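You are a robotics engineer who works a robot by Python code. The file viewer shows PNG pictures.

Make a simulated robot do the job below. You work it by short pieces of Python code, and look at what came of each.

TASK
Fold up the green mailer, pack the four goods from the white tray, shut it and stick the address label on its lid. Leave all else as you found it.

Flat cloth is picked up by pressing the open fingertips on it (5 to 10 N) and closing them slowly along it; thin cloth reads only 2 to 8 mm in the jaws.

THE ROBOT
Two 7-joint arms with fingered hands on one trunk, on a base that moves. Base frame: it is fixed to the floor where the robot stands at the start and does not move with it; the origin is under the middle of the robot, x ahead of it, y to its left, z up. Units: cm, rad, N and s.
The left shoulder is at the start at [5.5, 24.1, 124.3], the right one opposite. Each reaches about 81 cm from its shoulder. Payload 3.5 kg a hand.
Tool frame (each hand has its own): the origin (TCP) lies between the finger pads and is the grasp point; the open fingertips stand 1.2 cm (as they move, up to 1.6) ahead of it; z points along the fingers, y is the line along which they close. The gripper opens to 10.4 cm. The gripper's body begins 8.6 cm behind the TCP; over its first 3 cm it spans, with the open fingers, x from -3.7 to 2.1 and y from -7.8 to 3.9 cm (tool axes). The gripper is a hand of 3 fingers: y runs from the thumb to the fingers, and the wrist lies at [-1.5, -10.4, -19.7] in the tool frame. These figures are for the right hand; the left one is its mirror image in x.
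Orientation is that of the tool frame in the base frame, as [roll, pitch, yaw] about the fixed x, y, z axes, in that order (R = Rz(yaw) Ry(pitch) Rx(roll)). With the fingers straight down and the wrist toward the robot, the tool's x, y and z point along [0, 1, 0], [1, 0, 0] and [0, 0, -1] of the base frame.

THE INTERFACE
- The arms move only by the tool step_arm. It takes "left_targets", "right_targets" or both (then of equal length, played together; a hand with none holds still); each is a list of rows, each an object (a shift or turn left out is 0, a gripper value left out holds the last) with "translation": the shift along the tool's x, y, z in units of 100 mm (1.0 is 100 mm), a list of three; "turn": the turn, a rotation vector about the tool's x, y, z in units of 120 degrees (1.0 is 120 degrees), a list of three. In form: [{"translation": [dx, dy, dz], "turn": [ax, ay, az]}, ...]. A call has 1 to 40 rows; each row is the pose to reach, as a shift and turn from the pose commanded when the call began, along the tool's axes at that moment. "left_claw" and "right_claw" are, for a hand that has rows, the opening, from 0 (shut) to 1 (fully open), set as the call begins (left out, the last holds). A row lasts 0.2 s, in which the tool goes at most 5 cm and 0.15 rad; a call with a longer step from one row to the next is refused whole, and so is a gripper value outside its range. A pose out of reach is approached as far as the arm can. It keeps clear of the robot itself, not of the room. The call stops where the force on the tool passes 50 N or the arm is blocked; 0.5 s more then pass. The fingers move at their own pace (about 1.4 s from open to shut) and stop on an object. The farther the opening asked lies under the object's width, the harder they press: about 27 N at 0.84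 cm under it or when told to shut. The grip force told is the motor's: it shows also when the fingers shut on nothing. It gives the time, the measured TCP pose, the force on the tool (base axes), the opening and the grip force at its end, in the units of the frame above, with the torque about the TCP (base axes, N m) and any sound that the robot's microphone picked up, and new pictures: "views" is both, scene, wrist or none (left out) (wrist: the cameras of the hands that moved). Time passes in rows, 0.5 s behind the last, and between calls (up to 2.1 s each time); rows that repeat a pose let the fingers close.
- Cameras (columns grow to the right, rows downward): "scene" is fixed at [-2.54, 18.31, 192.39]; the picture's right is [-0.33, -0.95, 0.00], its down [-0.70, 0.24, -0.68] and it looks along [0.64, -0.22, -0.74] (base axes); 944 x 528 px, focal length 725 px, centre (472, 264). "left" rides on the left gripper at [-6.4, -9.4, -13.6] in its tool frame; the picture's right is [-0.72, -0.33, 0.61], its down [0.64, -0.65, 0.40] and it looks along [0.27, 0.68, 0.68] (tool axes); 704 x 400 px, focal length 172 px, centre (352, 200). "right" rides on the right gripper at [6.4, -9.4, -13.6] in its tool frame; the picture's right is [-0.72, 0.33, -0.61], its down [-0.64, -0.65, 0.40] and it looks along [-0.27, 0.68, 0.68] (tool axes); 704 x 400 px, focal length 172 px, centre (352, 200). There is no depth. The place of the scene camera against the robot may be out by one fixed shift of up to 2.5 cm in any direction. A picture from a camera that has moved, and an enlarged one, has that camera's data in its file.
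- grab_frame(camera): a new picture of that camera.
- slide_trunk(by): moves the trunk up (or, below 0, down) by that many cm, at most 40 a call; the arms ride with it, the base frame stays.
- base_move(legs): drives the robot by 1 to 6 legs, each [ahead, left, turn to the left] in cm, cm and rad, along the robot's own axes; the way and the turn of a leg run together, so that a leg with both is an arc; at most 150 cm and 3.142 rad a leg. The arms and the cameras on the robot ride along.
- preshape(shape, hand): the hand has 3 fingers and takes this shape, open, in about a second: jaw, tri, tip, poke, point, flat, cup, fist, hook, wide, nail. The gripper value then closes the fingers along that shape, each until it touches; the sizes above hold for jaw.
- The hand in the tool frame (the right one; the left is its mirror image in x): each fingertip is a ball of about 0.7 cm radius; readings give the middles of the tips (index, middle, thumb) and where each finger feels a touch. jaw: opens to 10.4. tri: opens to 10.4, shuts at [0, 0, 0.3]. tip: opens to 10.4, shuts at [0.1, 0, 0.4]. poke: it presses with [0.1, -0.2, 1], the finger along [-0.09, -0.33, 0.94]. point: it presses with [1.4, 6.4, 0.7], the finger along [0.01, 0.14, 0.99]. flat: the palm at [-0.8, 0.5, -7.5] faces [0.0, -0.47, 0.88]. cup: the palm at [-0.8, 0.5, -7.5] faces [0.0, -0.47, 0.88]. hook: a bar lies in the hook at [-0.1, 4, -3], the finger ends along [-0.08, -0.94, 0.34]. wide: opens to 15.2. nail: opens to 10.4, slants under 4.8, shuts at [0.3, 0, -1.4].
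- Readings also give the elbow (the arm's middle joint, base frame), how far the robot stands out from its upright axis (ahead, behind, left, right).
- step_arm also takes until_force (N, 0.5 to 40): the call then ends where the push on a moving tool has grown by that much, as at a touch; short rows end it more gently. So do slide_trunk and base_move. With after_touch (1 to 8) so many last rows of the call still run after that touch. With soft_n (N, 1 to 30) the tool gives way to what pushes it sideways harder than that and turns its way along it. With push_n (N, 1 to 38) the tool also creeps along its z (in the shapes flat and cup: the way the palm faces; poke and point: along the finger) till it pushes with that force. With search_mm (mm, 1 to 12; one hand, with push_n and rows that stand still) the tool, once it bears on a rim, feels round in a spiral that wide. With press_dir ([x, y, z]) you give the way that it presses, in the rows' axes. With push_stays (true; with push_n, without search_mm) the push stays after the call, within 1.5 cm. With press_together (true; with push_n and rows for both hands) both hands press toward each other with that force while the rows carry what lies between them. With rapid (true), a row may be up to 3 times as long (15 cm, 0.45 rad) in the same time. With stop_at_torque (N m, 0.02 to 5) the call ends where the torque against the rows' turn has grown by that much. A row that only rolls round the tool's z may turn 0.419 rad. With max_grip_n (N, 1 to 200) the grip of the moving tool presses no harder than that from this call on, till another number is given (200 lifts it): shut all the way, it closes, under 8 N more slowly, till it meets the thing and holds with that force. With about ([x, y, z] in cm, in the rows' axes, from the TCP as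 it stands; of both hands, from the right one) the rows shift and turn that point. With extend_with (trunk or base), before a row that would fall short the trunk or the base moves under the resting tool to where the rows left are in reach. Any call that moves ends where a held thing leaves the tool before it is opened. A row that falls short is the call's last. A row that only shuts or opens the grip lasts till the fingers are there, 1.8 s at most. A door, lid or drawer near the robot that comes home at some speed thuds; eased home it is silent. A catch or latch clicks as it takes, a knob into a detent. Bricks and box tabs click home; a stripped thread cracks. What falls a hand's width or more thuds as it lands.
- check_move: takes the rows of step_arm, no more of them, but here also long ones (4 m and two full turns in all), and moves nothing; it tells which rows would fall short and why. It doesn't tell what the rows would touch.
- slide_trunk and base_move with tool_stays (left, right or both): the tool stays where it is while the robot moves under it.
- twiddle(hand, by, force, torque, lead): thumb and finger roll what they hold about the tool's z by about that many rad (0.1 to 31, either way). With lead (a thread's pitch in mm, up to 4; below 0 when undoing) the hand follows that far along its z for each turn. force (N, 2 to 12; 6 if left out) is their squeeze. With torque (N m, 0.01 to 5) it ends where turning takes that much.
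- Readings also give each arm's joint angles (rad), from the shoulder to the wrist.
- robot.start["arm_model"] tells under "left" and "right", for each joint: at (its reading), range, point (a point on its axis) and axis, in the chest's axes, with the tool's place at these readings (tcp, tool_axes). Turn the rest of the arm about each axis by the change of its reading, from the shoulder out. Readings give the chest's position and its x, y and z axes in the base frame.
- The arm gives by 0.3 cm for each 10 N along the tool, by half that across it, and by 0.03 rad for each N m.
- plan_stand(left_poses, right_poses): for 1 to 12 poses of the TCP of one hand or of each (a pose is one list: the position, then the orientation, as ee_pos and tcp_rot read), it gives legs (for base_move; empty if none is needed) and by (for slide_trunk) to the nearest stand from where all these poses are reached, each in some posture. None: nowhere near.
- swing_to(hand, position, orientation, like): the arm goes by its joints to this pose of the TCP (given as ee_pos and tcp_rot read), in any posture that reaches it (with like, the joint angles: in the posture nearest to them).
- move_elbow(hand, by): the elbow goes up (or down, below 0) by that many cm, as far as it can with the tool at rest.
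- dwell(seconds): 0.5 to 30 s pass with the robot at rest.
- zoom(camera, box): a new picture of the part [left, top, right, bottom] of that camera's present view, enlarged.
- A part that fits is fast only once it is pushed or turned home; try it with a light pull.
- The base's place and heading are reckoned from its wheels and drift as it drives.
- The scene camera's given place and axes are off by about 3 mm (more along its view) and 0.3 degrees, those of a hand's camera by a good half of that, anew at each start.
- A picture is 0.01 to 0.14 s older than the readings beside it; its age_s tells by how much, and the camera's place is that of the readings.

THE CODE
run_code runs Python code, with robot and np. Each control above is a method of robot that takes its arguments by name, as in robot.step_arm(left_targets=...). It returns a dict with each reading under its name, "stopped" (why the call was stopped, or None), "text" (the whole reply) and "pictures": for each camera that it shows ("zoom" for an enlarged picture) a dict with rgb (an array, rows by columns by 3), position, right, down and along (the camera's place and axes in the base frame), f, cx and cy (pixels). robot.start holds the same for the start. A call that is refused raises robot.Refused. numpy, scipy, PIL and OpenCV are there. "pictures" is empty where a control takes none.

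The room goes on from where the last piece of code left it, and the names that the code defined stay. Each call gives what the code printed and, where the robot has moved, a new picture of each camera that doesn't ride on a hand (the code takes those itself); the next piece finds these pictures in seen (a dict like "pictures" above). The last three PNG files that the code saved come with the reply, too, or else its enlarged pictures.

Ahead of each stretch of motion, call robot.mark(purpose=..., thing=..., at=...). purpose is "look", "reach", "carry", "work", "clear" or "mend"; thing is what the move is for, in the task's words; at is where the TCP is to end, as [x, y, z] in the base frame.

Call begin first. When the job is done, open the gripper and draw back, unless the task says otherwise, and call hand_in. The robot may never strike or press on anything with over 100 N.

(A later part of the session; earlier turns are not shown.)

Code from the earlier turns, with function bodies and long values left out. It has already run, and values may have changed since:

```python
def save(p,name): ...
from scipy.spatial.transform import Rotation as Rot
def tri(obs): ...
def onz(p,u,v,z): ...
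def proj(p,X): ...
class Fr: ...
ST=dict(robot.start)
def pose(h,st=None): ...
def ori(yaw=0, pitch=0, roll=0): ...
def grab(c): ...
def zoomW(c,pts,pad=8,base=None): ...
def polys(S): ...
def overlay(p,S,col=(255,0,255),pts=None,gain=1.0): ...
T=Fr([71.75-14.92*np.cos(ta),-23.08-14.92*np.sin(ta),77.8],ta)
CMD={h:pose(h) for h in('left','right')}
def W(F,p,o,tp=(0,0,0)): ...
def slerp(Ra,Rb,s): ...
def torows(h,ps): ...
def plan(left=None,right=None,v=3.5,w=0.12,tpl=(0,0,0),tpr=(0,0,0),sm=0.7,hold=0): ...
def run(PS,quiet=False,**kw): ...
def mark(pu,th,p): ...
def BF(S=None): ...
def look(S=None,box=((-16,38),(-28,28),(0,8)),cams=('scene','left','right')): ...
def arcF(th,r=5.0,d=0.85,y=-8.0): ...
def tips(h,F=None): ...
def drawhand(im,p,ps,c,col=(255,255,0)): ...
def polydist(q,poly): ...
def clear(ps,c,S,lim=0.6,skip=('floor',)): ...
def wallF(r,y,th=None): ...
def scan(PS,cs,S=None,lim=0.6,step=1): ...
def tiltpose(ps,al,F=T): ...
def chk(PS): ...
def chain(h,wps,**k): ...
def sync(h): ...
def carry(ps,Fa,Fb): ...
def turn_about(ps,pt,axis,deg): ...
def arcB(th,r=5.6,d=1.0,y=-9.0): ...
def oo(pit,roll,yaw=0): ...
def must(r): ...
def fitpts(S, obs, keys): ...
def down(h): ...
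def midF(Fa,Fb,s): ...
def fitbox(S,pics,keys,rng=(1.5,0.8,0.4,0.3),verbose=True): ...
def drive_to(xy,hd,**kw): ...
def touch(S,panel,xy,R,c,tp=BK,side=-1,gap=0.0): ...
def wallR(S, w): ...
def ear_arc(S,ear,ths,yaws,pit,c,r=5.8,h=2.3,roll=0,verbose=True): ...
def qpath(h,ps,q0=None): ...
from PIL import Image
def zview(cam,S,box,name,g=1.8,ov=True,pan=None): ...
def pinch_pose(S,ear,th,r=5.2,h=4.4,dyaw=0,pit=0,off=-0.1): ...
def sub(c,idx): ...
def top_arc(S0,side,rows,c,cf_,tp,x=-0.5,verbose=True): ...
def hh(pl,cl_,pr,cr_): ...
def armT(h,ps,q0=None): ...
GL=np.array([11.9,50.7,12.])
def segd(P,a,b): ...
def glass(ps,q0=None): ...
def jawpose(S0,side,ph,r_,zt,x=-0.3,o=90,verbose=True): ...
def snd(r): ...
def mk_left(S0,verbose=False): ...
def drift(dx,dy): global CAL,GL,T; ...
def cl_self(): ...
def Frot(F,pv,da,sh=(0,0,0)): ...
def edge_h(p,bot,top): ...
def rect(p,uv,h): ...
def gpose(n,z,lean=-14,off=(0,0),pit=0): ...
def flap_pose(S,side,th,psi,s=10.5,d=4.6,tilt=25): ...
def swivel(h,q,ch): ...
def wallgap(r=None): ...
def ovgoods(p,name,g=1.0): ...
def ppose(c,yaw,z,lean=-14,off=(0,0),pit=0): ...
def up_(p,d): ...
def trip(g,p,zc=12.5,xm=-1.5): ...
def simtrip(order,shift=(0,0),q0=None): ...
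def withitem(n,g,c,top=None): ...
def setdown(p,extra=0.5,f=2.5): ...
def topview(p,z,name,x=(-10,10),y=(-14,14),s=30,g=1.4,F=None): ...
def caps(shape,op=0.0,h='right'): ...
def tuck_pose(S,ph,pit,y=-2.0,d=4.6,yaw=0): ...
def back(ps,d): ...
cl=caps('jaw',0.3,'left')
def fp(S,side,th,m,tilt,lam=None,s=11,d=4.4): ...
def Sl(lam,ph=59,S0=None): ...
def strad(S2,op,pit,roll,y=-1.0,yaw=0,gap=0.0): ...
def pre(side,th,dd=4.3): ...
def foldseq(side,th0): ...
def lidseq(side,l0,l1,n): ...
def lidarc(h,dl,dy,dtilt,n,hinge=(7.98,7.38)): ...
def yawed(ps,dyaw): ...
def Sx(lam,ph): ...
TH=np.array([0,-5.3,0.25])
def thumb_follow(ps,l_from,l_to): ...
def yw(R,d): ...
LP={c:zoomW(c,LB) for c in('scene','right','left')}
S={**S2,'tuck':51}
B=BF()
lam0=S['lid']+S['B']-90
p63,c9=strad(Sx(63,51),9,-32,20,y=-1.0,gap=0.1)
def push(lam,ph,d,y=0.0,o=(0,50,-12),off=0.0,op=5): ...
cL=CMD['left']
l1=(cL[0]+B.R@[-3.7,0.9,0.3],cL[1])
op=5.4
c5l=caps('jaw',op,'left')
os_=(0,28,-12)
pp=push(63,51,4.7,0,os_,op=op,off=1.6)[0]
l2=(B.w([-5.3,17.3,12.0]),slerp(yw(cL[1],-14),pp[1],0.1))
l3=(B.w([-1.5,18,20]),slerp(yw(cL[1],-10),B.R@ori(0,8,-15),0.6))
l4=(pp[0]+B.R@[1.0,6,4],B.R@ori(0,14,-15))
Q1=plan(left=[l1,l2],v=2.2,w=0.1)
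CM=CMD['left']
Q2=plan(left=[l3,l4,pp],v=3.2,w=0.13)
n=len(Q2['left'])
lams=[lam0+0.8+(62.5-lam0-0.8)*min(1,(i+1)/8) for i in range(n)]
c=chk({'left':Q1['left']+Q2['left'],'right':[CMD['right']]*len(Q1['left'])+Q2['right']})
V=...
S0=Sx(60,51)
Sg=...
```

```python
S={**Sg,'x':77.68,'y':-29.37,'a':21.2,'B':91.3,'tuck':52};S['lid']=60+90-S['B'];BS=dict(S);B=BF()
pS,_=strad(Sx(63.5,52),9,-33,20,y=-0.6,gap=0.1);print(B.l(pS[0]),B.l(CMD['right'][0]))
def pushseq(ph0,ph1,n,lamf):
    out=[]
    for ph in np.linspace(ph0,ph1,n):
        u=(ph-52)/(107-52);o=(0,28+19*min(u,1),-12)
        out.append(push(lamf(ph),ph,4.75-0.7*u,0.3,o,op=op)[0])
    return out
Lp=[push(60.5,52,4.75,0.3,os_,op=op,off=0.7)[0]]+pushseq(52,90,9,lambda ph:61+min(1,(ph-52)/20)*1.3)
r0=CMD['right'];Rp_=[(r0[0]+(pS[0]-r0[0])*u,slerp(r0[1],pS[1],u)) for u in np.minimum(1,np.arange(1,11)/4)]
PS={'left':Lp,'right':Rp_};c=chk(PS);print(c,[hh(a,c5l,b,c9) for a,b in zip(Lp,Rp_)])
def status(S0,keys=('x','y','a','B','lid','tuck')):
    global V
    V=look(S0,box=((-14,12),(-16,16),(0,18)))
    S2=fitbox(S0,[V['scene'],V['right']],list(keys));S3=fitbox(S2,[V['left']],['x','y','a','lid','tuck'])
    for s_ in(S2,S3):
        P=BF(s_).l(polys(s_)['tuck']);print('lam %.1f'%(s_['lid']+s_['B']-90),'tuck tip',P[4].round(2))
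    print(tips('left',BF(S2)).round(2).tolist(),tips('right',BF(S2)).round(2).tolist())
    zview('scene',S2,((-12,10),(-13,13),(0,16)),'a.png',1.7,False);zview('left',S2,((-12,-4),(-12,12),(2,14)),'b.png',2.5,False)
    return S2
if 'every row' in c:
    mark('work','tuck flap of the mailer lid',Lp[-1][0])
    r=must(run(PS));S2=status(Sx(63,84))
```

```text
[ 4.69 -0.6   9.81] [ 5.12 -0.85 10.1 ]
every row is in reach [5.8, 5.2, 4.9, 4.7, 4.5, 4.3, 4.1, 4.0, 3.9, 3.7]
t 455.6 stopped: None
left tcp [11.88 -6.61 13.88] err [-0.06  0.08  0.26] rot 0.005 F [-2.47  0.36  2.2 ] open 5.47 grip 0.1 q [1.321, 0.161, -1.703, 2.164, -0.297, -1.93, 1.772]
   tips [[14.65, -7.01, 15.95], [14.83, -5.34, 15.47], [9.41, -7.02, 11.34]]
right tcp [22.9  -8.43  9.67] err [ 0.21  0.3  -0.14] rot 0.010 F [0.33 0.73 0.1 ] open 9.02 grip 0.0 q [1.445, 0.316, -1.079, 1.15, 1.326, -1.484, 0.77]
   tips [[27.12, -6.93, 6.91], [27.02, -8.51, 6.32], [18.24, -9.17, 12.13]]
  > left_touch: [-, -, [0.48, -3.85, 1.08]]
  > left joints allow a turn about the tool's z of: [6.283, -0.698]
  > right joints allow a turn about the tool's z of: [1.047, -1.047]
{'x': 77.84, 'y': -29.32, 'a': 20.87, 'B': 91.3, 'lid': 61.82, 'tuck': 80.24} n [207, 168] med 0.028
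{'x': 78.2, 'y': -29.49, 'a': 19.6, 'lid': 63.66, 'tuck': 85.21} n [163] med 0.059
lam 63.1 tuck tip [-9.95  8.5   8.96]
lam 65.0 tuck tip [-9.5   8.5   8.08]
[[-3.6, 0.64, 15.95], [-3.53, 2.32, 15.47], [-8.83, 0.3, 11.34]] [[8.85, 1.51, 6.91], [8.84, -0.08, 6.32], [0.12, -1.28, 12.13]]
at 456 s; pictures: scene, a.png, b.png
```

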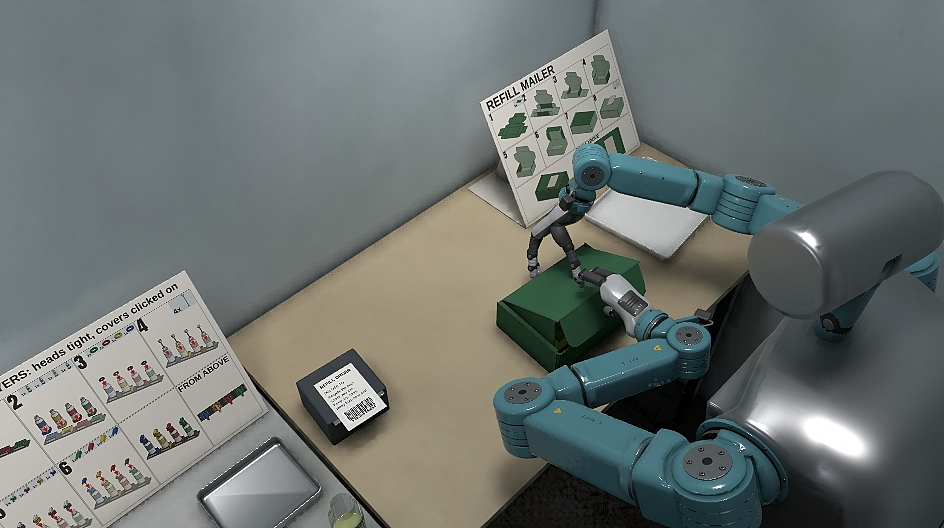

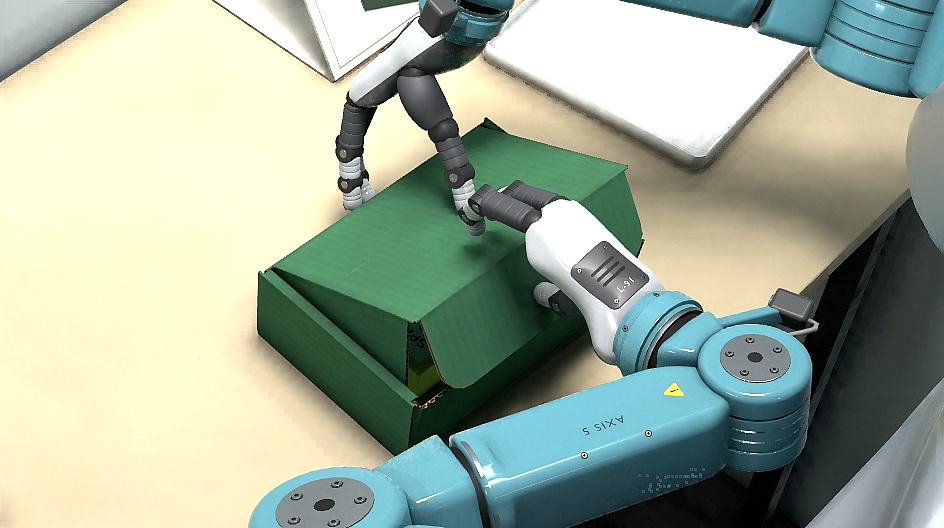

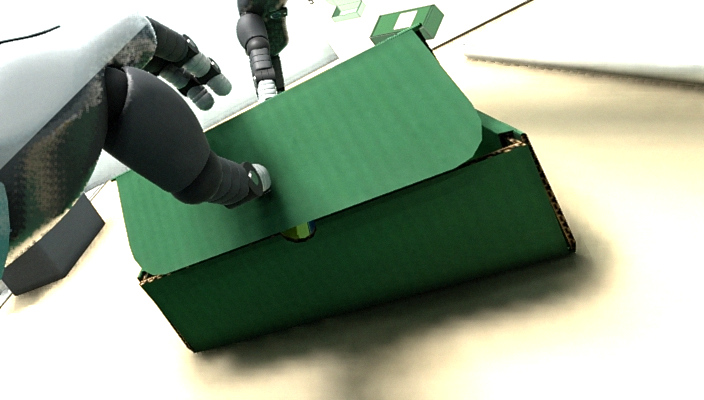

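```python
S={**S2,'a':20.6};BS=dict(S);B=BF()
THL=np.array([0,-op/2-0.8,0.27])
def ball(x,z,pit,y=0.45):
    R=B.R@ori(0,pit,-12);return (B.w([x,y,z])-R@THL,R)
print(B.l(CMD['left'][0]+CMD['left'][1]@THL))
PS=plan(left=[ball(-7.7,10.8,44),ball(-6.7,10.7,47)],v=0.45,w=0.04,tpl=THL);c=chk(PS);print(c,len(PS['left']),hh(PS['left'][-1],c5l,CMD['right'],c9))
if 'every row' in c:
    r=run(PS,until_force=14);S2=status({**Sx(63,104)})
```

```text
[-8.78  0.21 11.17]
every row is in reach 7 2.8
t 457.5 stopped: None
left tcp [13.5  -6.53 13.43] err [-0.27  0.03  0.05] rot 0.003 F [-5.21  0.39 -0.4 ] open 5.58 grip 0.1 q [1.154, 0.188, -1.62, 2.094, -0.541, -1.808, 1.644]
   tips [[16.06, -6.88, 15.77], [16.26, -5.21, 15.29], [11.19, -6.9, 10.59]]
right tcp [23.01 -8.49  9.51] err [ 0.33  0.24 -0.3 ] rot 0.007 F [4.27 0.69 1.3 ] open 9.03 grip 0.1 q [1.447, 0.314, -1.079, 1.141, 1.326, -1.484, 0.766]
   tips [[27.37, -7.15, 6.66], [27.3, -8.69, 6.08], [18.35, -9.21, 11.97]]
  > left_touch: [-, -, [0.05, -3.38, 0.79]]
  > right_touch: [[0.6, 4.82, 0.73], [-1.16, 4.83, 0.77], [-0.42, -5.59, 0.94]]
  > left joints allow a turn about the tool's z of: [6.283, -0.873]
{'x': 78.15, 'y': -29.17, 'a': 19.69, 'B': 89.77, 'lid': 63.96, 'tuck': 100.7} n [298, 175] med 0.046
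{'x': 78.68, 'y': -29.33, 'a': 19.18, 'lid': 64.87, 'tuck': 102.83} n [236] med 0.062
lam 63.7 tuck tip [-7.63  8.5   7.74]
lam 64.6 tuck tip [-7.39  8.5   7.44]
[[-2.57, 0.79, 15.77], [-2.5, 2.47, 15.29], [-7.42, 0.37, 10.59]] [[8.73, 1.46, 6.66], [8.79, -0.08, 6.08], [-0.08, -1.34, 11.97]]
at 458 s; pictures: scene, a.png, b.png
```

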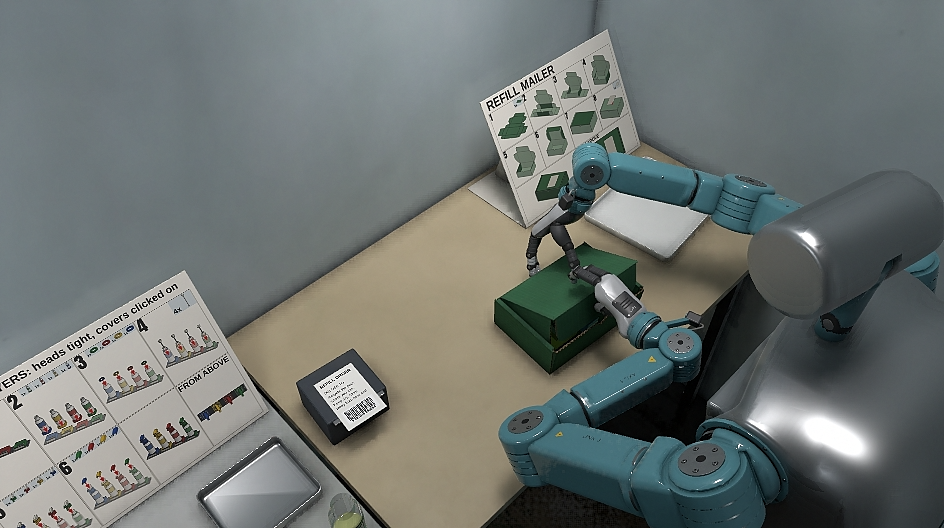

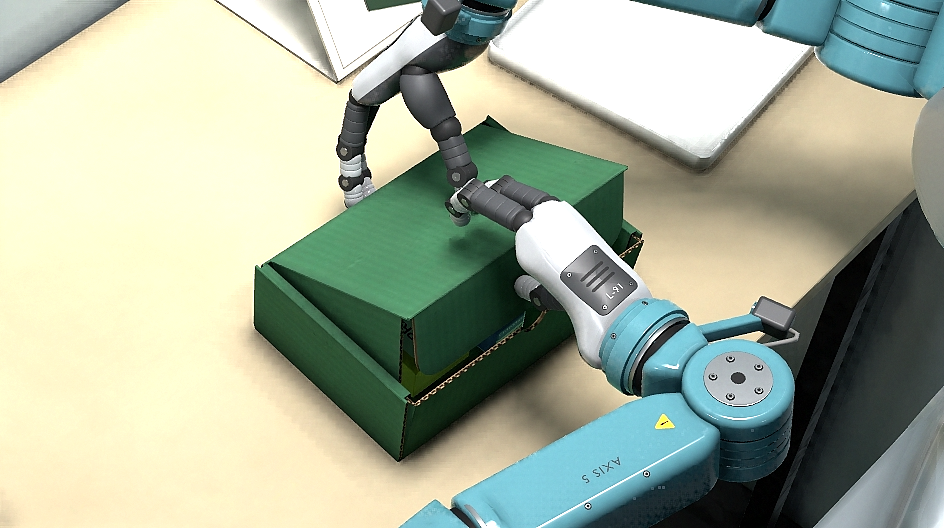

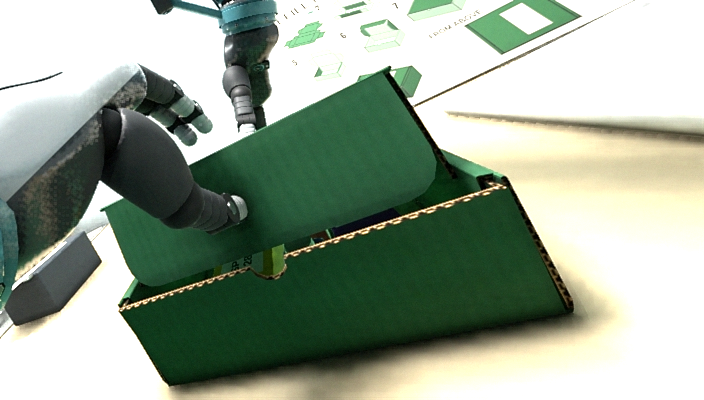

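```python
S={**S2};BS=dict(S);B=BF()
def sh(ps,d): return (ps[0]+B.R@np.array(d,float),ps[1])
a0,b0=CMD['left'],CMD['right']
PS={'left':[sh(a0,d) for d in([0.15,0,-0.2],[0.15,0,-0.55],[0.1,0,-0.95],[0.0,0,-1.35],[-0.1,0,-1.7])],'right':[sh(b0,[0,0,-z]) for z in(0.13,0.37,0.63,0.9,1.13)]}
c=chk(PS);print(c,hh(PS['left'][-1],c5l,PS['right'][-1],c9))
if 'every row' in c:
    r=run(PS,until_force=9);S2=status({**Sx(70.5,101)})
```

```text
every row is in reach 2.6
t 459.1 stopped: None
left tcp [13.53 -6.63 11.88] err [-0.14 -0.08  0.2 ] rot 0.005 F [-3.62 -0.22  1.1 ] open 5.38 grip 0.1 q [1.124, 0.194, -1.642, 2.063, -0.576, -1.784, 1.674]
   tips [[16.09, -6.97, 14.21], [16.29, -5.3, 13.74], [11.42, -7.02, 9.31]]
right tcp [23.07 -8.46  8.76] err [0.38 0.27 0.08] rot 0.004 F [ 3.3  -0.95  5.8 ] open 8.94 grip 0.0 q [1.429, 0.316, -1.082, 1.147, 1.311, -1.463, 0.768]
   tips [[27.33, -7.08, 6.01], [27.27, -8.62, 5.45], [18.3, -9.02, 11.31]]
  > left_touch: [-, -, [0.03, -3.01, 0.81]]
  > right_touch: [[0.69, 4.84, 0.66], [-1.1, 4.8, 0.6], [-0.33, -5.54, 0.88]]
  > left joints allow a turn about the tool's z of: [6.283, -1.047]
  > right joints allow a turn about the tool's z of: [1.047, -1.047]
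{'x': 78.13, 'y': -29.11, 'a': 19.62, 'B': 89.84, 'lid': 68.4, 'tuck': 102.68} n [305, 173] med 0.037
{'x': 78.45, 'y': -29.2, 'a': 19.0, 'lid': 70.11, 'tuck': 112.29} n [237] med 0.067
lam 68.2 tuck tip [-7.39  8.5   6.47]
lam 69.9 tuck tip [-6.23  8.5   5.97]
[[-2.52, 0.63, 14.21], [-2.47, 2.31, 13.74], [-7.18, 0.2, 9.31]] [[8.68, 1.47, 6.01], [8.75, -0.07, 5.45], [-0.15, -1.22, 11.31]]
at 459 s; pictures: scene, a.png, b.png
```

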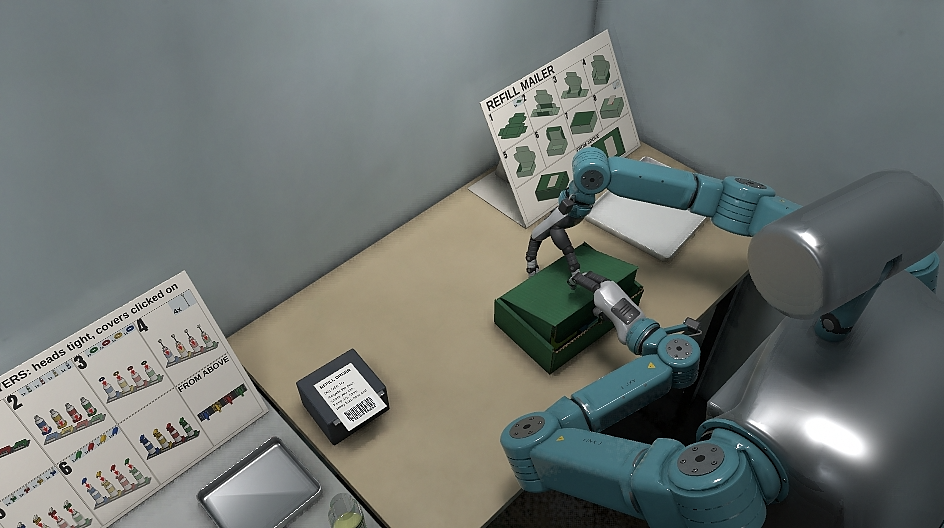

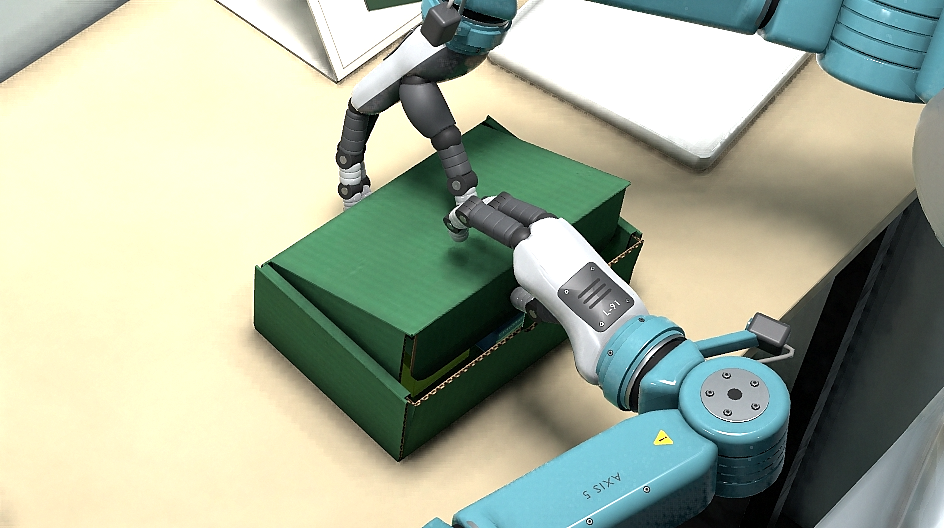

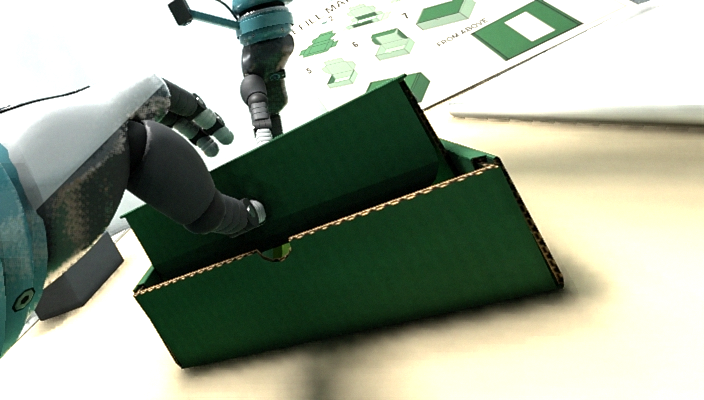

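```python
S={**S2,'tuck':105};BS=dict(S);B=BF();lamA=68.5
bA=CMD['right']
def rlid(lam,extra=0.0):
    p,R=thumb_follow(bA,lamA,lam);q=p+R@TH;u=min(1,(lam-lamA)/18)
    Rn=B.R@Rot.from_euler('y',-9*u,degrees=True).as_matrix()@B.R.T@R
    return (q-Rn@TH-[0,0,extra],Rn)
FT=np.array([[0.65,5.2,0.4],[-1.04,5.2,0.4],[0,-5.25,0.29]])
for l in(68.5,76,90): p=rlid(l);print(l,B.l(FT@p[1].T+p[0]).round(2).tolist())
a0=CMD['left']
PS={'left':[sh(a0,d) for d in([-0.15,0,-0.2],[-0.45,0,-0.35],[-0.9,0,-0.35],[-1.5,0,-0.15],[-2.2,0.1,0.3],[-2.8,0.4,1.2])],'right':[rlid(l) for l in(69.7,71,72.5,74,75.5,77)]}
c=chk(PS);print(c)
if 'every row' in c:
    mark('work','lid of the mailer',PS['right'][-1][0])
    r=must(run(PS));S2=status({**Sx(76,97)})
```

```text
68.5 [[8.29, 1.24, 5.92], [8.33, -0.34, 5.34], [-0.34, -1.58, 11.13]]
76 [[8.19, 1.24, 5.38], [8.27, -0.34, 4.8], [-0.76, -1.58, 10.02]]
90 [[8.19, 1.24, 4.02], [8.32, -0.34, 3.46], [-1.15, -1.58, 7.82]]
every row is in reach
t 461.6 stopped: None
left tcp [11.03 -5.99 12.95] err [ 0.12 -0.07  0.07] rot 0.002 F [ 0.27  1.08 -0.3 ] open 5.32 grip 0.0 q [0.984, 0.192, -1.559, 2.155, -0.703, -1.792, 1.517]
   tips [[13.58, -6.33, 15.3], [13.78, -4.66, 14.82], [8.93, -6.37, 10.37]]
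right tcp [22.74 -8.41  7.77] err [0.35 0.29 0.02] rot 0.006 F [ 2.07 -0.28  6.1 ] open 8.93 grip 0.0 q [1.395, 0.358, -1.093, 1.258, 1.257, -1.414, 0.815]
   tips [[27.17, -7.05, 5.29], [27.15, -8.6, 4.75], [17.97, -9.05, 9.86]]
  > right_touch: [[0.59, 4.8, 0.74], [-1.05, 4.7, 0.64], [-0.24, -5.43, 0.91]]
  > left joints allow a turn about the tool's z of: [2.793, 0.0]
  > right joints allow a turn about the tool's z of: [1.222, -1.222]
{'x': 77.93, 'y': -29.17, 'a': 19.84, 'B': 89.96, 'lid': 76.26, 'tuck': 76.82} n [302, 204] med 0.054
{'x': 78.28, 'y': -29.28, 'a': 19.51, 'lid': 77.9, 'tuck': 75.79} n [314] med 0.084
lam 76.2 tuck tip [-10.04   8.5    5.08]
lam 77.9 tuck tip [-10.07   8.5    4.62]
[[-4.86, 1.07, 15.3], [-4.8, 2.75, 14.82], [-9.49, 0.66, 10.37]] [[8.74, 1.45, 5.29], [8.84, -0.1, 4.75], [-0.27, -1.29, 9.86]]
at 462 s; pictures: scene, a.png, b.png
```

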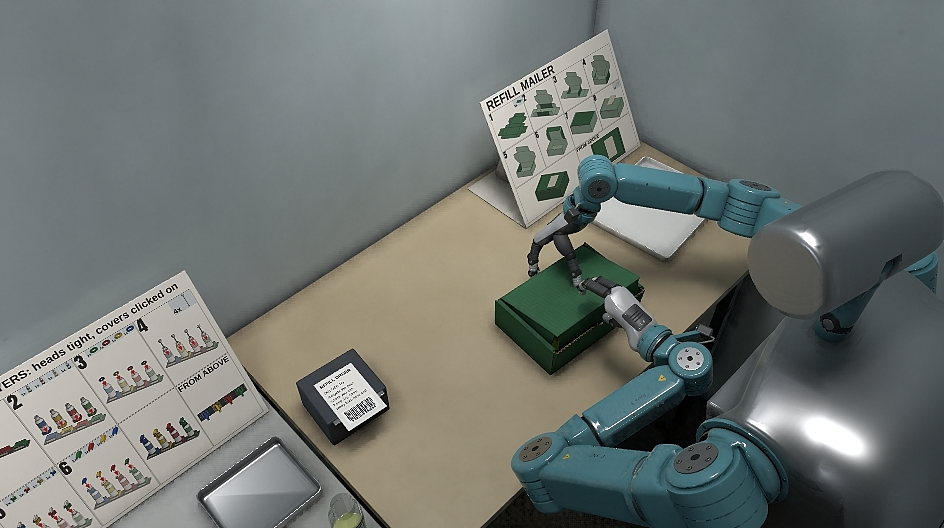

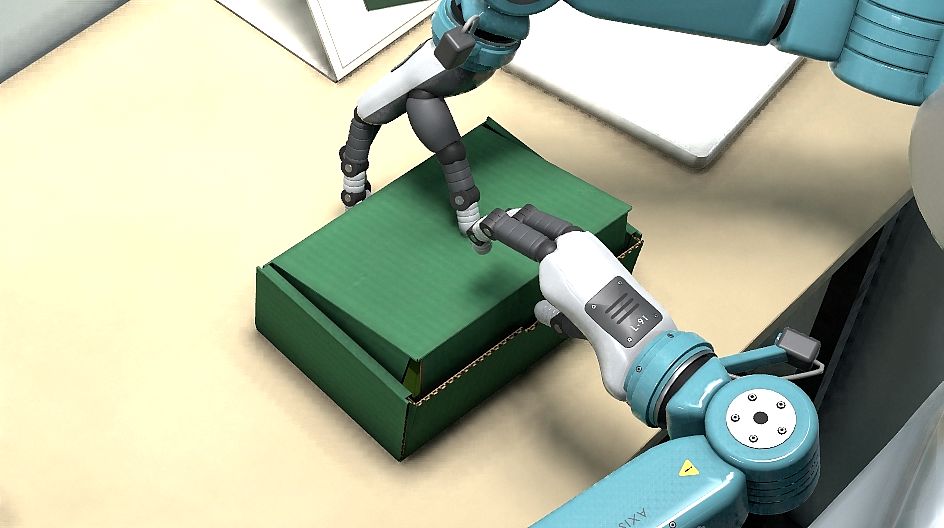

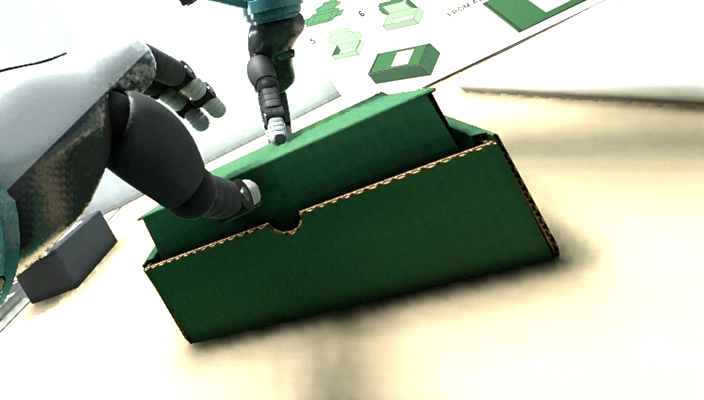

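```python
PS={'right':[rlid(l) for l in(79,81.5,84,86.5,88.5,90)]+[rlid(90,e) for e in(0.2,0.4,0.6,0.8)]}
c=chk(PS);print(c)
if 'every row' in c:
    mark('work','lid of the mailer',rlid(90)[0])
    r=run(PS,until_force=12);print(snd(r))
    S={**S2,'tuck':92};S2=status({**Sx(90,92)},keys=('x','y','a','B','lid'))
```

```text
every row is in reach
t 464.2 stopped: None
left tcp [11.01 -5.99 12.95] err [ 0.1  -0.07  0.07] rot 0.002 F [ 0.47  0.55 -0.6 ] open 5.32 grip 0.1 q [0.984, 0.192, -1.559, 2.155, -0.703, -1.791, 1.517]
   tips [[13.56, -6.33, 15.3], [13.76, -4.66, 14.82], [8.91, -6.37, 10.37]]
right tcp [22.63 -8.27  5.96] err [0.42 0.42 0.66] rot 0.015 F [ 5.4  -0.92 13.6 ] open 9.11 grip 0.1 q [1.34, 0.391, -1.105, 1.335, 1.183, -1.335, 0.836]
   tips [[27.09, -6.91, 3.87], [27.25, -8.43, 3.27], [17.46, -8.78, 7.85]]
  > right_touch: [[0.68, 4.57, 0.7], -, [-0.07, -5.3, 0.69]]
  > right joints allow a turn about the tool's z of: [1.396, -1.222]
[]
{'x': 77.89, 'y': -29.2, 'a': 19.81, 'B': 89.97, 'lid': 89.37} n [285, 160] med 0.061
{'x': 78.18, 'y': -29.25, 'a': 19.68, 'lid': 95.35, 'tuck': 92.0} n [306] med 0.089
lam 89.3 tuck tip [-7.29  8.5   0.86]
lam 95.3 tuck tip [-6.53  8.5  -0.69]
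[[-4.84, 1.08, 15.3], [-4.77, 2.76, 14.82], [-9.46, 0.66, 10.37]] [[8.7, 1.6, 3.87], [8.98, 0.09, 3.27], [-0.75, -1.04, 7.85]]
at 464 s; pictures: scene, a.png, b.png
```

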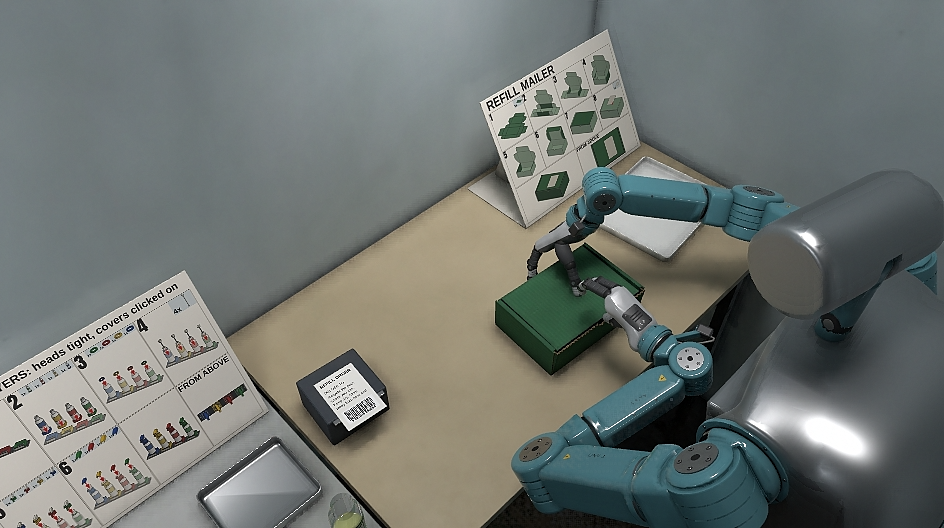

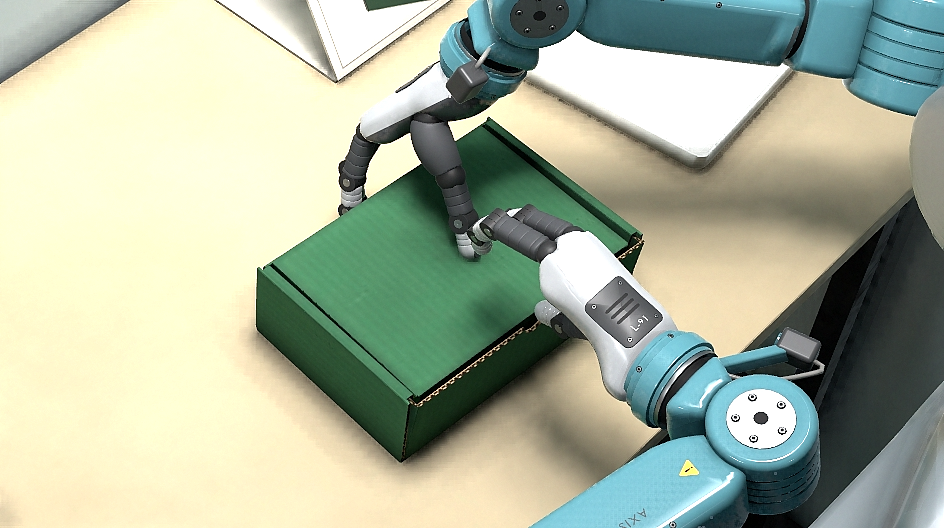

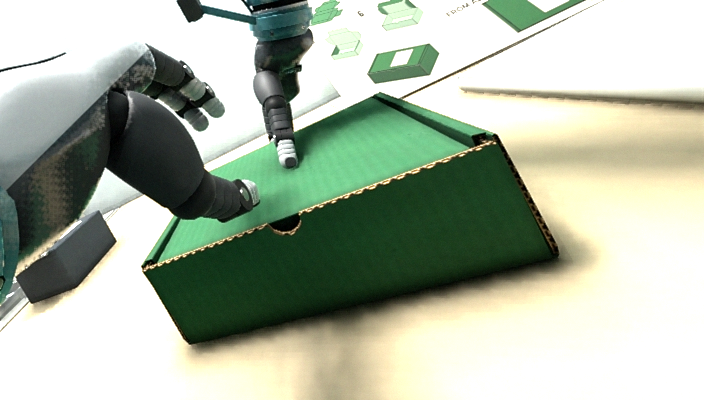

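```python
S={**S2,'lid':91.5,'tuck':90};BS=dict(S);B=BF()
sc=[(361,156),(477,86),(588,221),(471,298)];rc=[(378,13),(462,86),(274,201),(183,118)]
LC=[]
for a,b in zip(sc,rc):
    o=tri([(LP['scene'],*a),(LP['right'],*b)]);print(o if not isinstance(o,tuple) else (T.l(o[0]).round(2),o[1]))
    LC.append(o[0] if isinstance(o,tuple) else o)
LC=np.array(LC);print(T.l(LC).round(2));print(np.linalg.norm(LC-np.roll(LC,-1,0),axis=1))
print([np.round(proj(LP['left'],p),0) for p in LC])
for a,b in [((420,270),(217,81)),((580,181),(347,184))]:
    o=tri([(LP['scene'],*a),(LP['right'],*b)]);print('bar',T.l(o[0] if isinstance(o,tuple) else o).round(2))
z=zoomW('scene',T.w([[x,y,zz] for x in(18,34) for y in(33,45) for zz in(6,9)]));Image.fromarray(z['rgb']).save('a.png');ZL=z
z2=robot.zoom(camera='scene',box=[540,60,650,190])['pictures']['zoom'];Image.fromarray(np.clip(z2['rgb']*1.25,0,255).astype('uint8')).save('b.png')
```

```text
(array([36.18, 40.01,  7.45]), [np.float64(0.2824639434319337), np.float64(0.2824639434319095)])
(array([35.33, 32.47,  7.54]), [np.float64(0.2420373399264777), np.float64(0.2420373399264782)])
(array([24.02, 33.61,  7.47]), [np.float64(0.23361237675912447), np.float64(0.2336123767591223)])
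(array([24.75, 41.11,  7.48]), [np.float64(0.27662376186705634), np.float64(0.27662376186705057)])
[[36.18 40.01  7.45]
 [35.33 32.47  7.54]
 [24.02 33.61  7.47]
 [24.75 41.11  7.48]]
[ 7.59 11.37  7.53 11.49]
[array([459., 257.]), array([493., 311.]), array([366., 242.]), array([335., 181.])]
bar [27.66 42.05  7.58]
bar [26.76 32.19  7.13]
at 464 s; pictures: a.png, b.png
```

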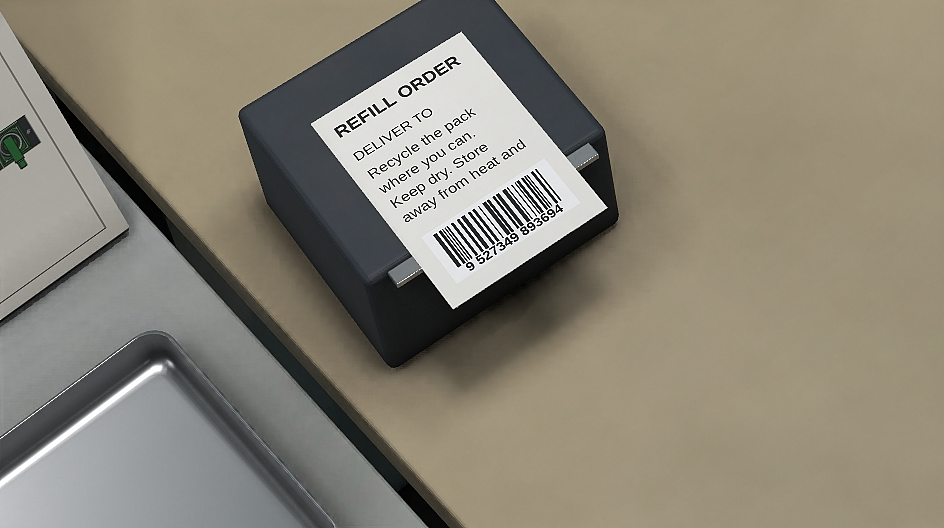

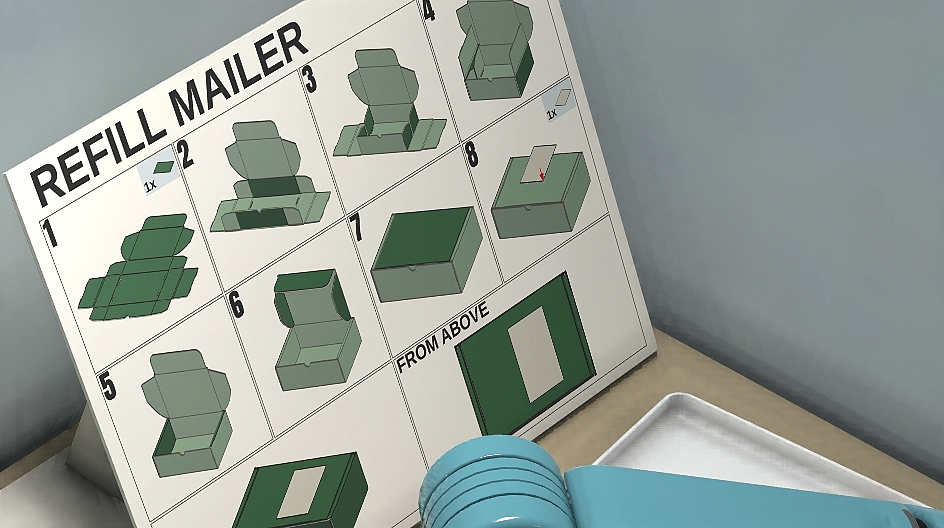

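```python
Q=T.l(LC);fm=(Q[2]+Q[3])/2;bm=(Q[0]+Q[1])/2;hd=np.arctan2(bm[1]-fm[1],bm[0]-fm[0])
LF=Fr(T.w([fm[0],fm[1],0]),T.a+hd);print(fm,np.degrees(hd),T.l(GL))
c3=caps('jaw',3,'left')
def gclear(ps,c):
    P=T.l(c[0]@ps[1].T+ps[0]);g=T.l(GL);d=np.hypot(np.hypot(P[:,0]-g[0],P[:,1]-g[1])-3.0,np.maximum(P[:,2]-12,0))-c[1]
    return round(float(d.min()),1),round(float((P[:,2]-c[1])[P[:,0]>-c[1]].min()),1)
for sk,pg,pl in[(0,62,70),(7,62,70),(14,62,70),(7,58,62),(7,64,74)]:
    g=W(LF,[1.35,0,7.65],(sk,pg,0));pre_=W(LF,[-4.0,-0.5*sk/7,7.9],(sk,pg,0));lift=W(LF,[-1.5,-0.5,13],(sk,pg,0))
    m1=W(T,[12.5,6,13.5],(0,50,-8));m2=W(T,[16,26,11],(0,58,0))
    pl0=W(B,[-4.0,0,13.5],(sk,pl,0));pl1=W(B,[-4.0,0,9.9],(sk,pl,0));pl2=W(B,[-9,0,10.5],(sk,pl,0))
    P=chain('left',[m1,m2,pre_,g,lift,pl0,pl1,pl2],v=4)
    print(sk,pg,pl,'glass/table',gclear(g,c3),gclear(pl1,cl),clear(pl1,cl,S,1),glass([m1,m2,pre_,g]),len(P['left']))
    print('   ',robot.check_move(left_targets=torows('left',P['left']))['text'].split('\n')[0][:230])
    print('   ',[a[1].round(0).tolist() for a in armT('left',P['left'])][::4])
```

```text
[24.38 37.36  7.47] -5.625240755154023 [ -8.71  92.25 -66.07]
0 62 70 glass/table (42.4, 3.6) (85.9, 4.9) {'F': (0.6, 10), 'lid': (0.4, 11), 'tuck': (0.6, 11)} [np.float64(16.9), np.float64(20.3), np.float64(9.1), np.float64(5.5)] 29
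    every row is in reach
    [[-7.0, 26.0, 10.0], [-17.0, 39.0, 11.0], [-23.0, 49.0, 21.0], [-21.0, 49.0, 21.0], [-23.0, 49.0, 19.0], [-21.0, 38.0, 9.0], [-19.0, 25.0, 4.0], [-21.0, 23.0, 4.0]]
7 62 70 glass/table (44.9, 3.6) (88.5, 4.9) {'F': (0.3, 10), 'lid': (0.4, 11), 'tuck': (0.6, 11)} [np.float64(16.9), np.float64(20.3), np.float64(11.4), np.float64(7.8)] 29
    every row is in reach
    [[-7.0, 26.0, 10.0], [-17.0, 39.0, 10.0], [-23.0, 49.0, 20.0], [-21.0, 48.0, 19.0], [-22.0, 47.0, 17.0], [-21.0, 36.0, 7.0], [-19.0, 22.0, 4.0], [-21.0, 20.0, 4.0]]
14 62 70 glass/table (47.5, 3.6) (91.3, 3.7) {'F': (0.3, 10), 'lid': (0.4, 11), 'tuck': (0.6, 11)} [np.float64(16.9), np.float64(20.3), np.float64(13.7), np.float64(10.1)] 29
    every row is in reach
    [[-7.0, 26.0, 10.0], [-17.0, 39.0, 10.0], [-23.0, 49.0, 20.0], [-21.0, 47.0, 17.0], [-22.0, 45.0, 15.0], [-20.0, 33.0, 6.0], [-19.0, 20.0, 5.0], [-21.0, 17.0, 4.0]]
7 58 62 glass/table (44.9, 4.8) (88.5, 7.3) {'F': (1.0, 10), 'lid': (0.7, 11), 'tuck': (1.0, 11)} [np.float64(16.9), np.float64(20.3), np.float64(11.4), np.float64(7.8)] 29
    every row is in reach
    [[-7.0, 26.0, 10.0], [-17.0, 39.0, 10.0], [-23.0, 49.0, 20.0], [-22.0, 49.0, 20.0], [-22.0, 48.0, 18.0], [-19.0, 36.0, 8.0], [-18.0, 22.0, 5.0], [-22.0, 19.0, 4.0]]
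7 64 74 glass/table (44.9, 2.8) (88.5, 2.8) {'F': (0.0, 10), 'lid': (0.2, 11), 'tuck': (0.4, 11)} [np.float64(16.9), np.float64(20.3), np.float64(11.4), np.float64(7.9)] 29
    every row is in reach
    [[-7.0, 26.0, 10.0], [-17.0, 39.0, 10.0], [-23.0, 49.0, 20.0], [-21.0, 48.0, 19.0], [-23.0, 47.0, 16.0], [-21.0, 35.0, 7.0], [-19.0, 22.0, 4.0], [-21.0, 20.0, 4.0]]
at 464 s; pictures: scene
```

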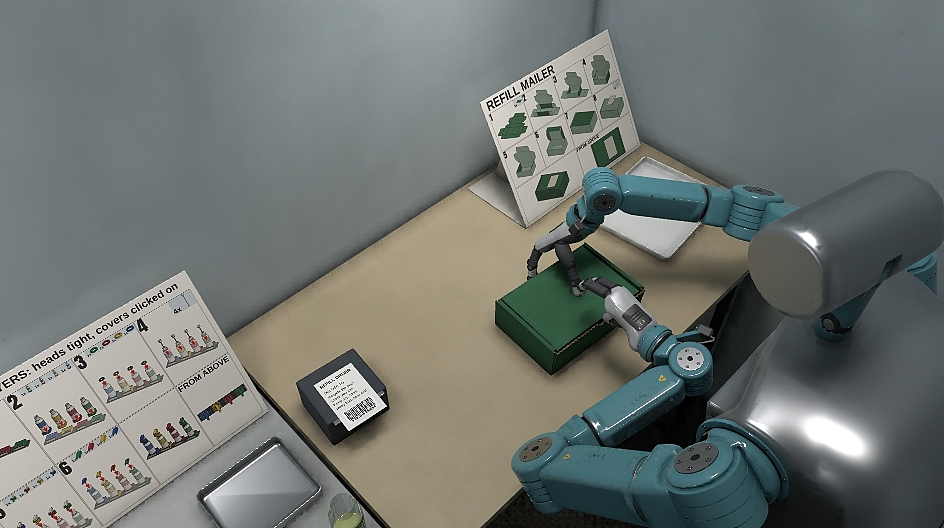

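```python
print(GL)
o=tri([(LP['right'],76,280),(LP['left'],68,112)]);print(T.l(o[0]).round(1),o[1], T.l(onz(LP['right'],76,280,78.07)).round(1),T.l(onz(LP['right'],106,272,78.07)).round(1))
def gclear(ps,c):
    P=T.l(c[0]@ps[1].T+ps[0]);g=GL;d=np.hypot(np.hypot(P[:,0]-g[0],P[:,1]-g[1])-3.0,np.maximum(P[:,2]-12,0))-c[1]
    return round(float(d.min()),1),round(float((P[:,2]-c[1])[P[:,0]>-c[1]].min()),1)
for sk in(0,5,8,12):
    g=W(LF,[1.35,0,7.65],(sk,62,0));pre_=W(LF,[-4.0,-0.5*sk/7,7.9],(sk,62,0));print(sk,gclear(g,c3),gclear(pre_,c3),glass([pre_,g]))
z=zoomW('scene',T.w([[x,y,zz] for x in(0,30) for y in(35,60) for zz in(0,12)]));Image.fromarray(z['rgb']).save('a.png')
print([np.round(proj(z,T.w([GL[0],GL[1],k]))) for k in(0,12)])
Image.fromarray(grab('right')['rgb']).save('b.png')
```

```text
[11.9 50.7 12. ]
[12.8 51.2 -0.2] [np.float64(0.11850256356122442), np.float64(0.11850256356121712)] [12.8 51.1  0. ] [14.2 50.3  0. ]
0 (3.0, 3.6) (5.2, 3.9) [np.float64(9.1), np.float64(5.5)]
5 (4.7, 3.6) (6.6, 3.9) [np.float64(10.7), np.float64(7.2)]
8 (5.7, 3.6) (7.4, 3.9) [np.float64(11.7), np.float64(8.2)]
12 (7.0, 3.6) (8.4, 3.9) [np.float64(13.0), np.float64(9.4)]
[array([484., 578.]), array([452., 472.])]
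at 464 s; pictures: a.png, b.png
```

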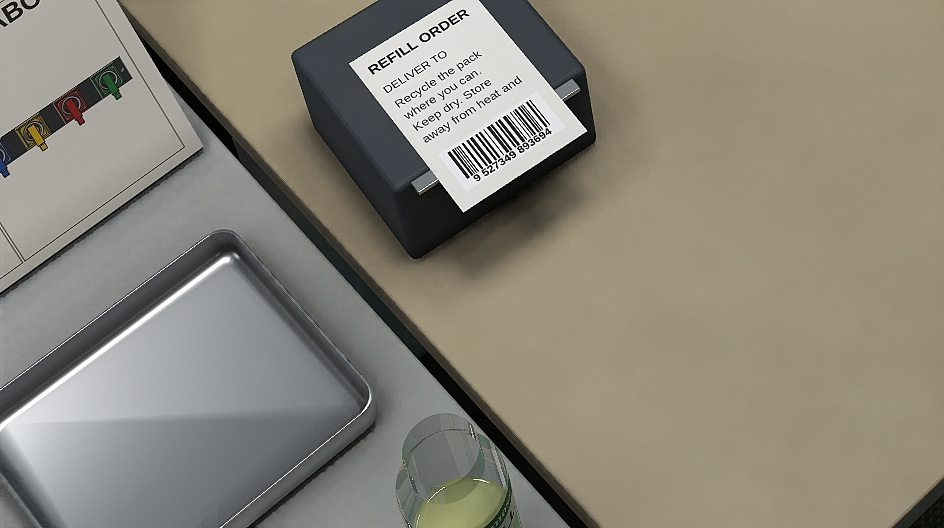

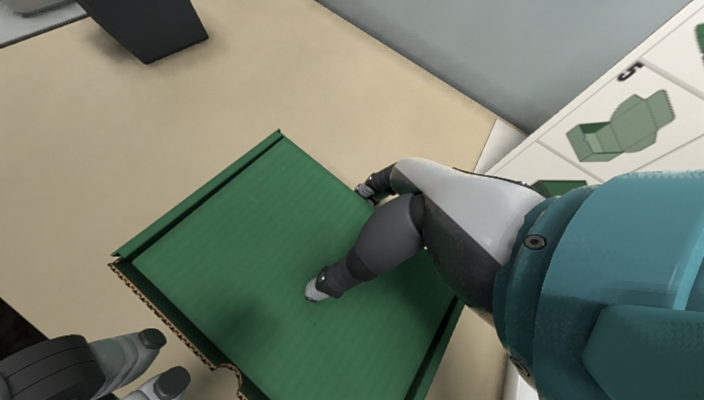

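```python
OL=(6,62,0)
gLb=W(LF,[1.35,0,7.65],OL);preL=W(LF,[-3.2,-0.45,7.9],OL)
m1=W(T,[12.0,6,13.5],(0,50,-8));m2=W(T,[15.5,27,10.5],(0,58,0))
PS=plan(left=[m1,m2,preL],v=3.8,w=0.12);scan(PS,{'left':c5l},S,1.5);c=chk(PS);print(c,min(gclear(p,c3)[0] for p in PS['left']),min(glass(PS['left'])))
if 'every row' in c:
    mark('reach','address label',gLb[0])
    r=must(run(PS,left_claw=3/10.4))
    zl=zoomW('left',LF.w([[x,y,zz] for x in(-4,6) for y in(-6,6) for zz in(4,11)]));im=np.ascontiguousarray(np.clip(zl['rgb']*1.5,0,255).astype('uint8'))
    import cv2
    for p in LC: u=proj(zl,p);cv2.circle(im,(int(u[0]),int(u[1])),3,(255,0,255),1)
    Image.fromarray(im).save('b.png');print([np.round(proj(zl,p),1) for p in LC],T.l(zl['position']))
    zs_=zoomW('scene',T.w([[x,y,zz] for x in(8,36) for y in(30,50) for zz in(4,12)]));Image.fromarray(zs_['rgb']).save('a.png')
```

```text
every row is in reach 6.8 10.5
t 467.4 stopped: None
left tcp [21.11 37.08  7.96] err [-0.04 -0.15  0.06] rot 0.004 F [-0.62 -0.16 -0.3 ] open 3.03 grip 0.0 q [0.866, 1.312, -1.461, 1.857, -1.225, -1.056, 2.491]
   tips [[22.53, 36.55, 9.66], [22.46, 38.25, 9.6], [20.3, 37.02, 5.8]]
right tcp [22.6  -8.28  5.97] err [0.39 0.41 0.67] rot 0.015 F [ 5.32 -2.31 14.1 ] open 9.13 grip 5.1 q [1.34, 0.391, -1.105, 1.335, 1.185, -1.333, 0.833]
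   tips [[27.08, -6.82, 3.78], [27.05, -8.4, 3.32], [17.41, -8.8, 7.92]]
  > right_touch: [[0.73, 4.59, 0.72], [-1.01, 4.35, 0.59], [0.03, -5.26, 0.74]]
  > left joints allow a turn about the tool's z of: [1.396, -3.316]
[array([379.1, 191.1]), array([468.3, 119.4]), array([421.3, 138.4]), array([295. , 239.1])] [ 4.86 30.52  5.9 ]
at 467 s; pictures: scene, b.png, a.png
```

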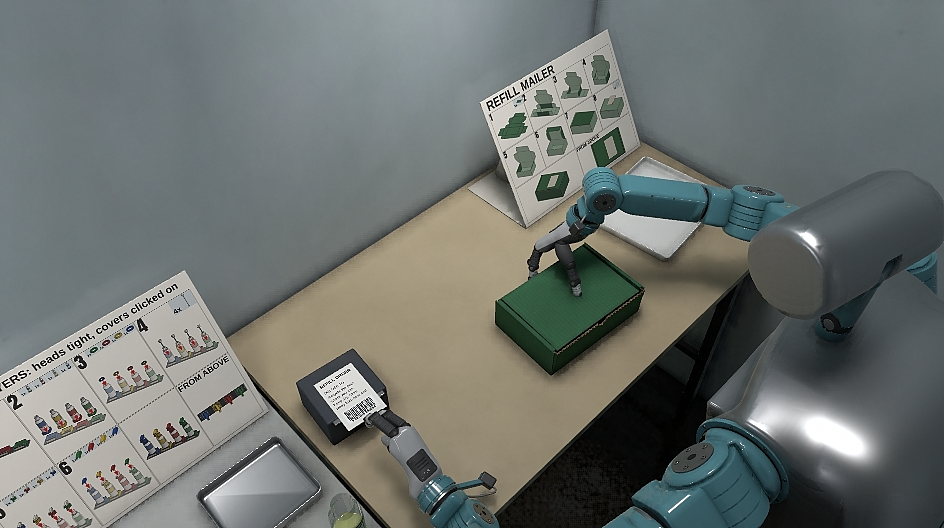

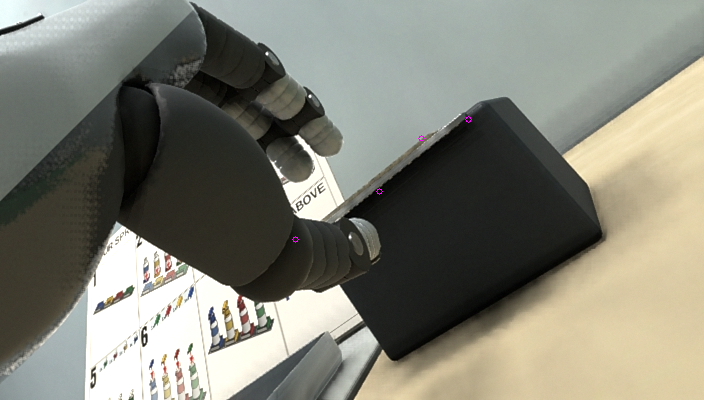

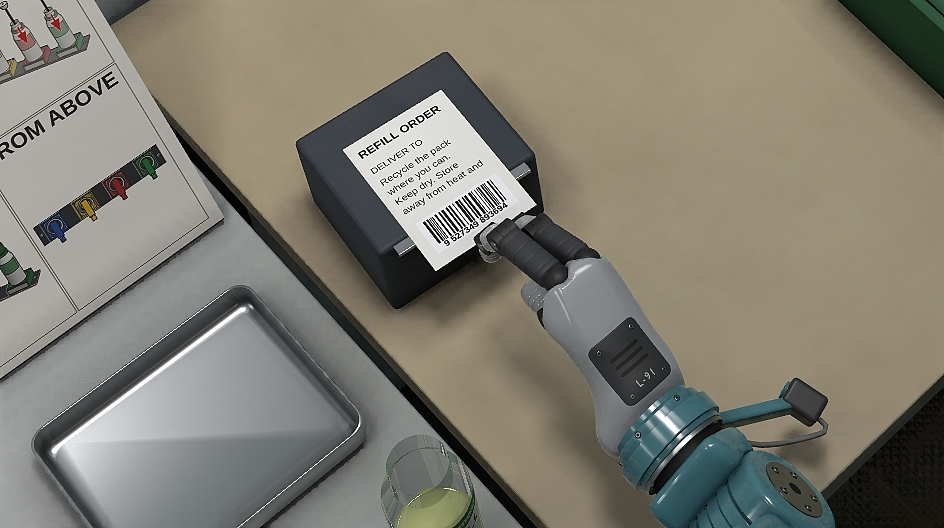

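```python
zl2=zoomW('left',LF.w([[x,y,zz] for x in(0,3) for y in(-5.5,2) for zz in(6.5,8.5)]));im=np.ascontiguousarray(np.clip(zl2['rgb']*1.6,0,255).astype('uint8'))
for p in LC: u=proj(zl2,p);cv2.circle(im,(int(u[0]),int(u[1])),3,(255,0,255),1)
for t_ in np.array(ST['left_fingertips'])@pose('left')[1].T+pose('left')[0]:
    u=proj(zl2,t_);cv2.circle(im,(int(u[0]),int(u[1])),3,(0,255,255),1)
Image.fromarray(im).save('b.png');print([np.round(proj(zl2,p),1) for p in LC],zl2['f'])
print([np.round(proj(zs_,p),1) for p in LC])
```

```text
[array([316.2, 256.5]), array([503.7, 106. ]), array([404.9, 145.8]), array([139.6, 357.3])] 998.7
[array([340. , 145.8]), array([439.5,  86.6]), array([533.8, 202.4]), array([433.3, 267.5])]
at 467 s; pictures: b.png
```

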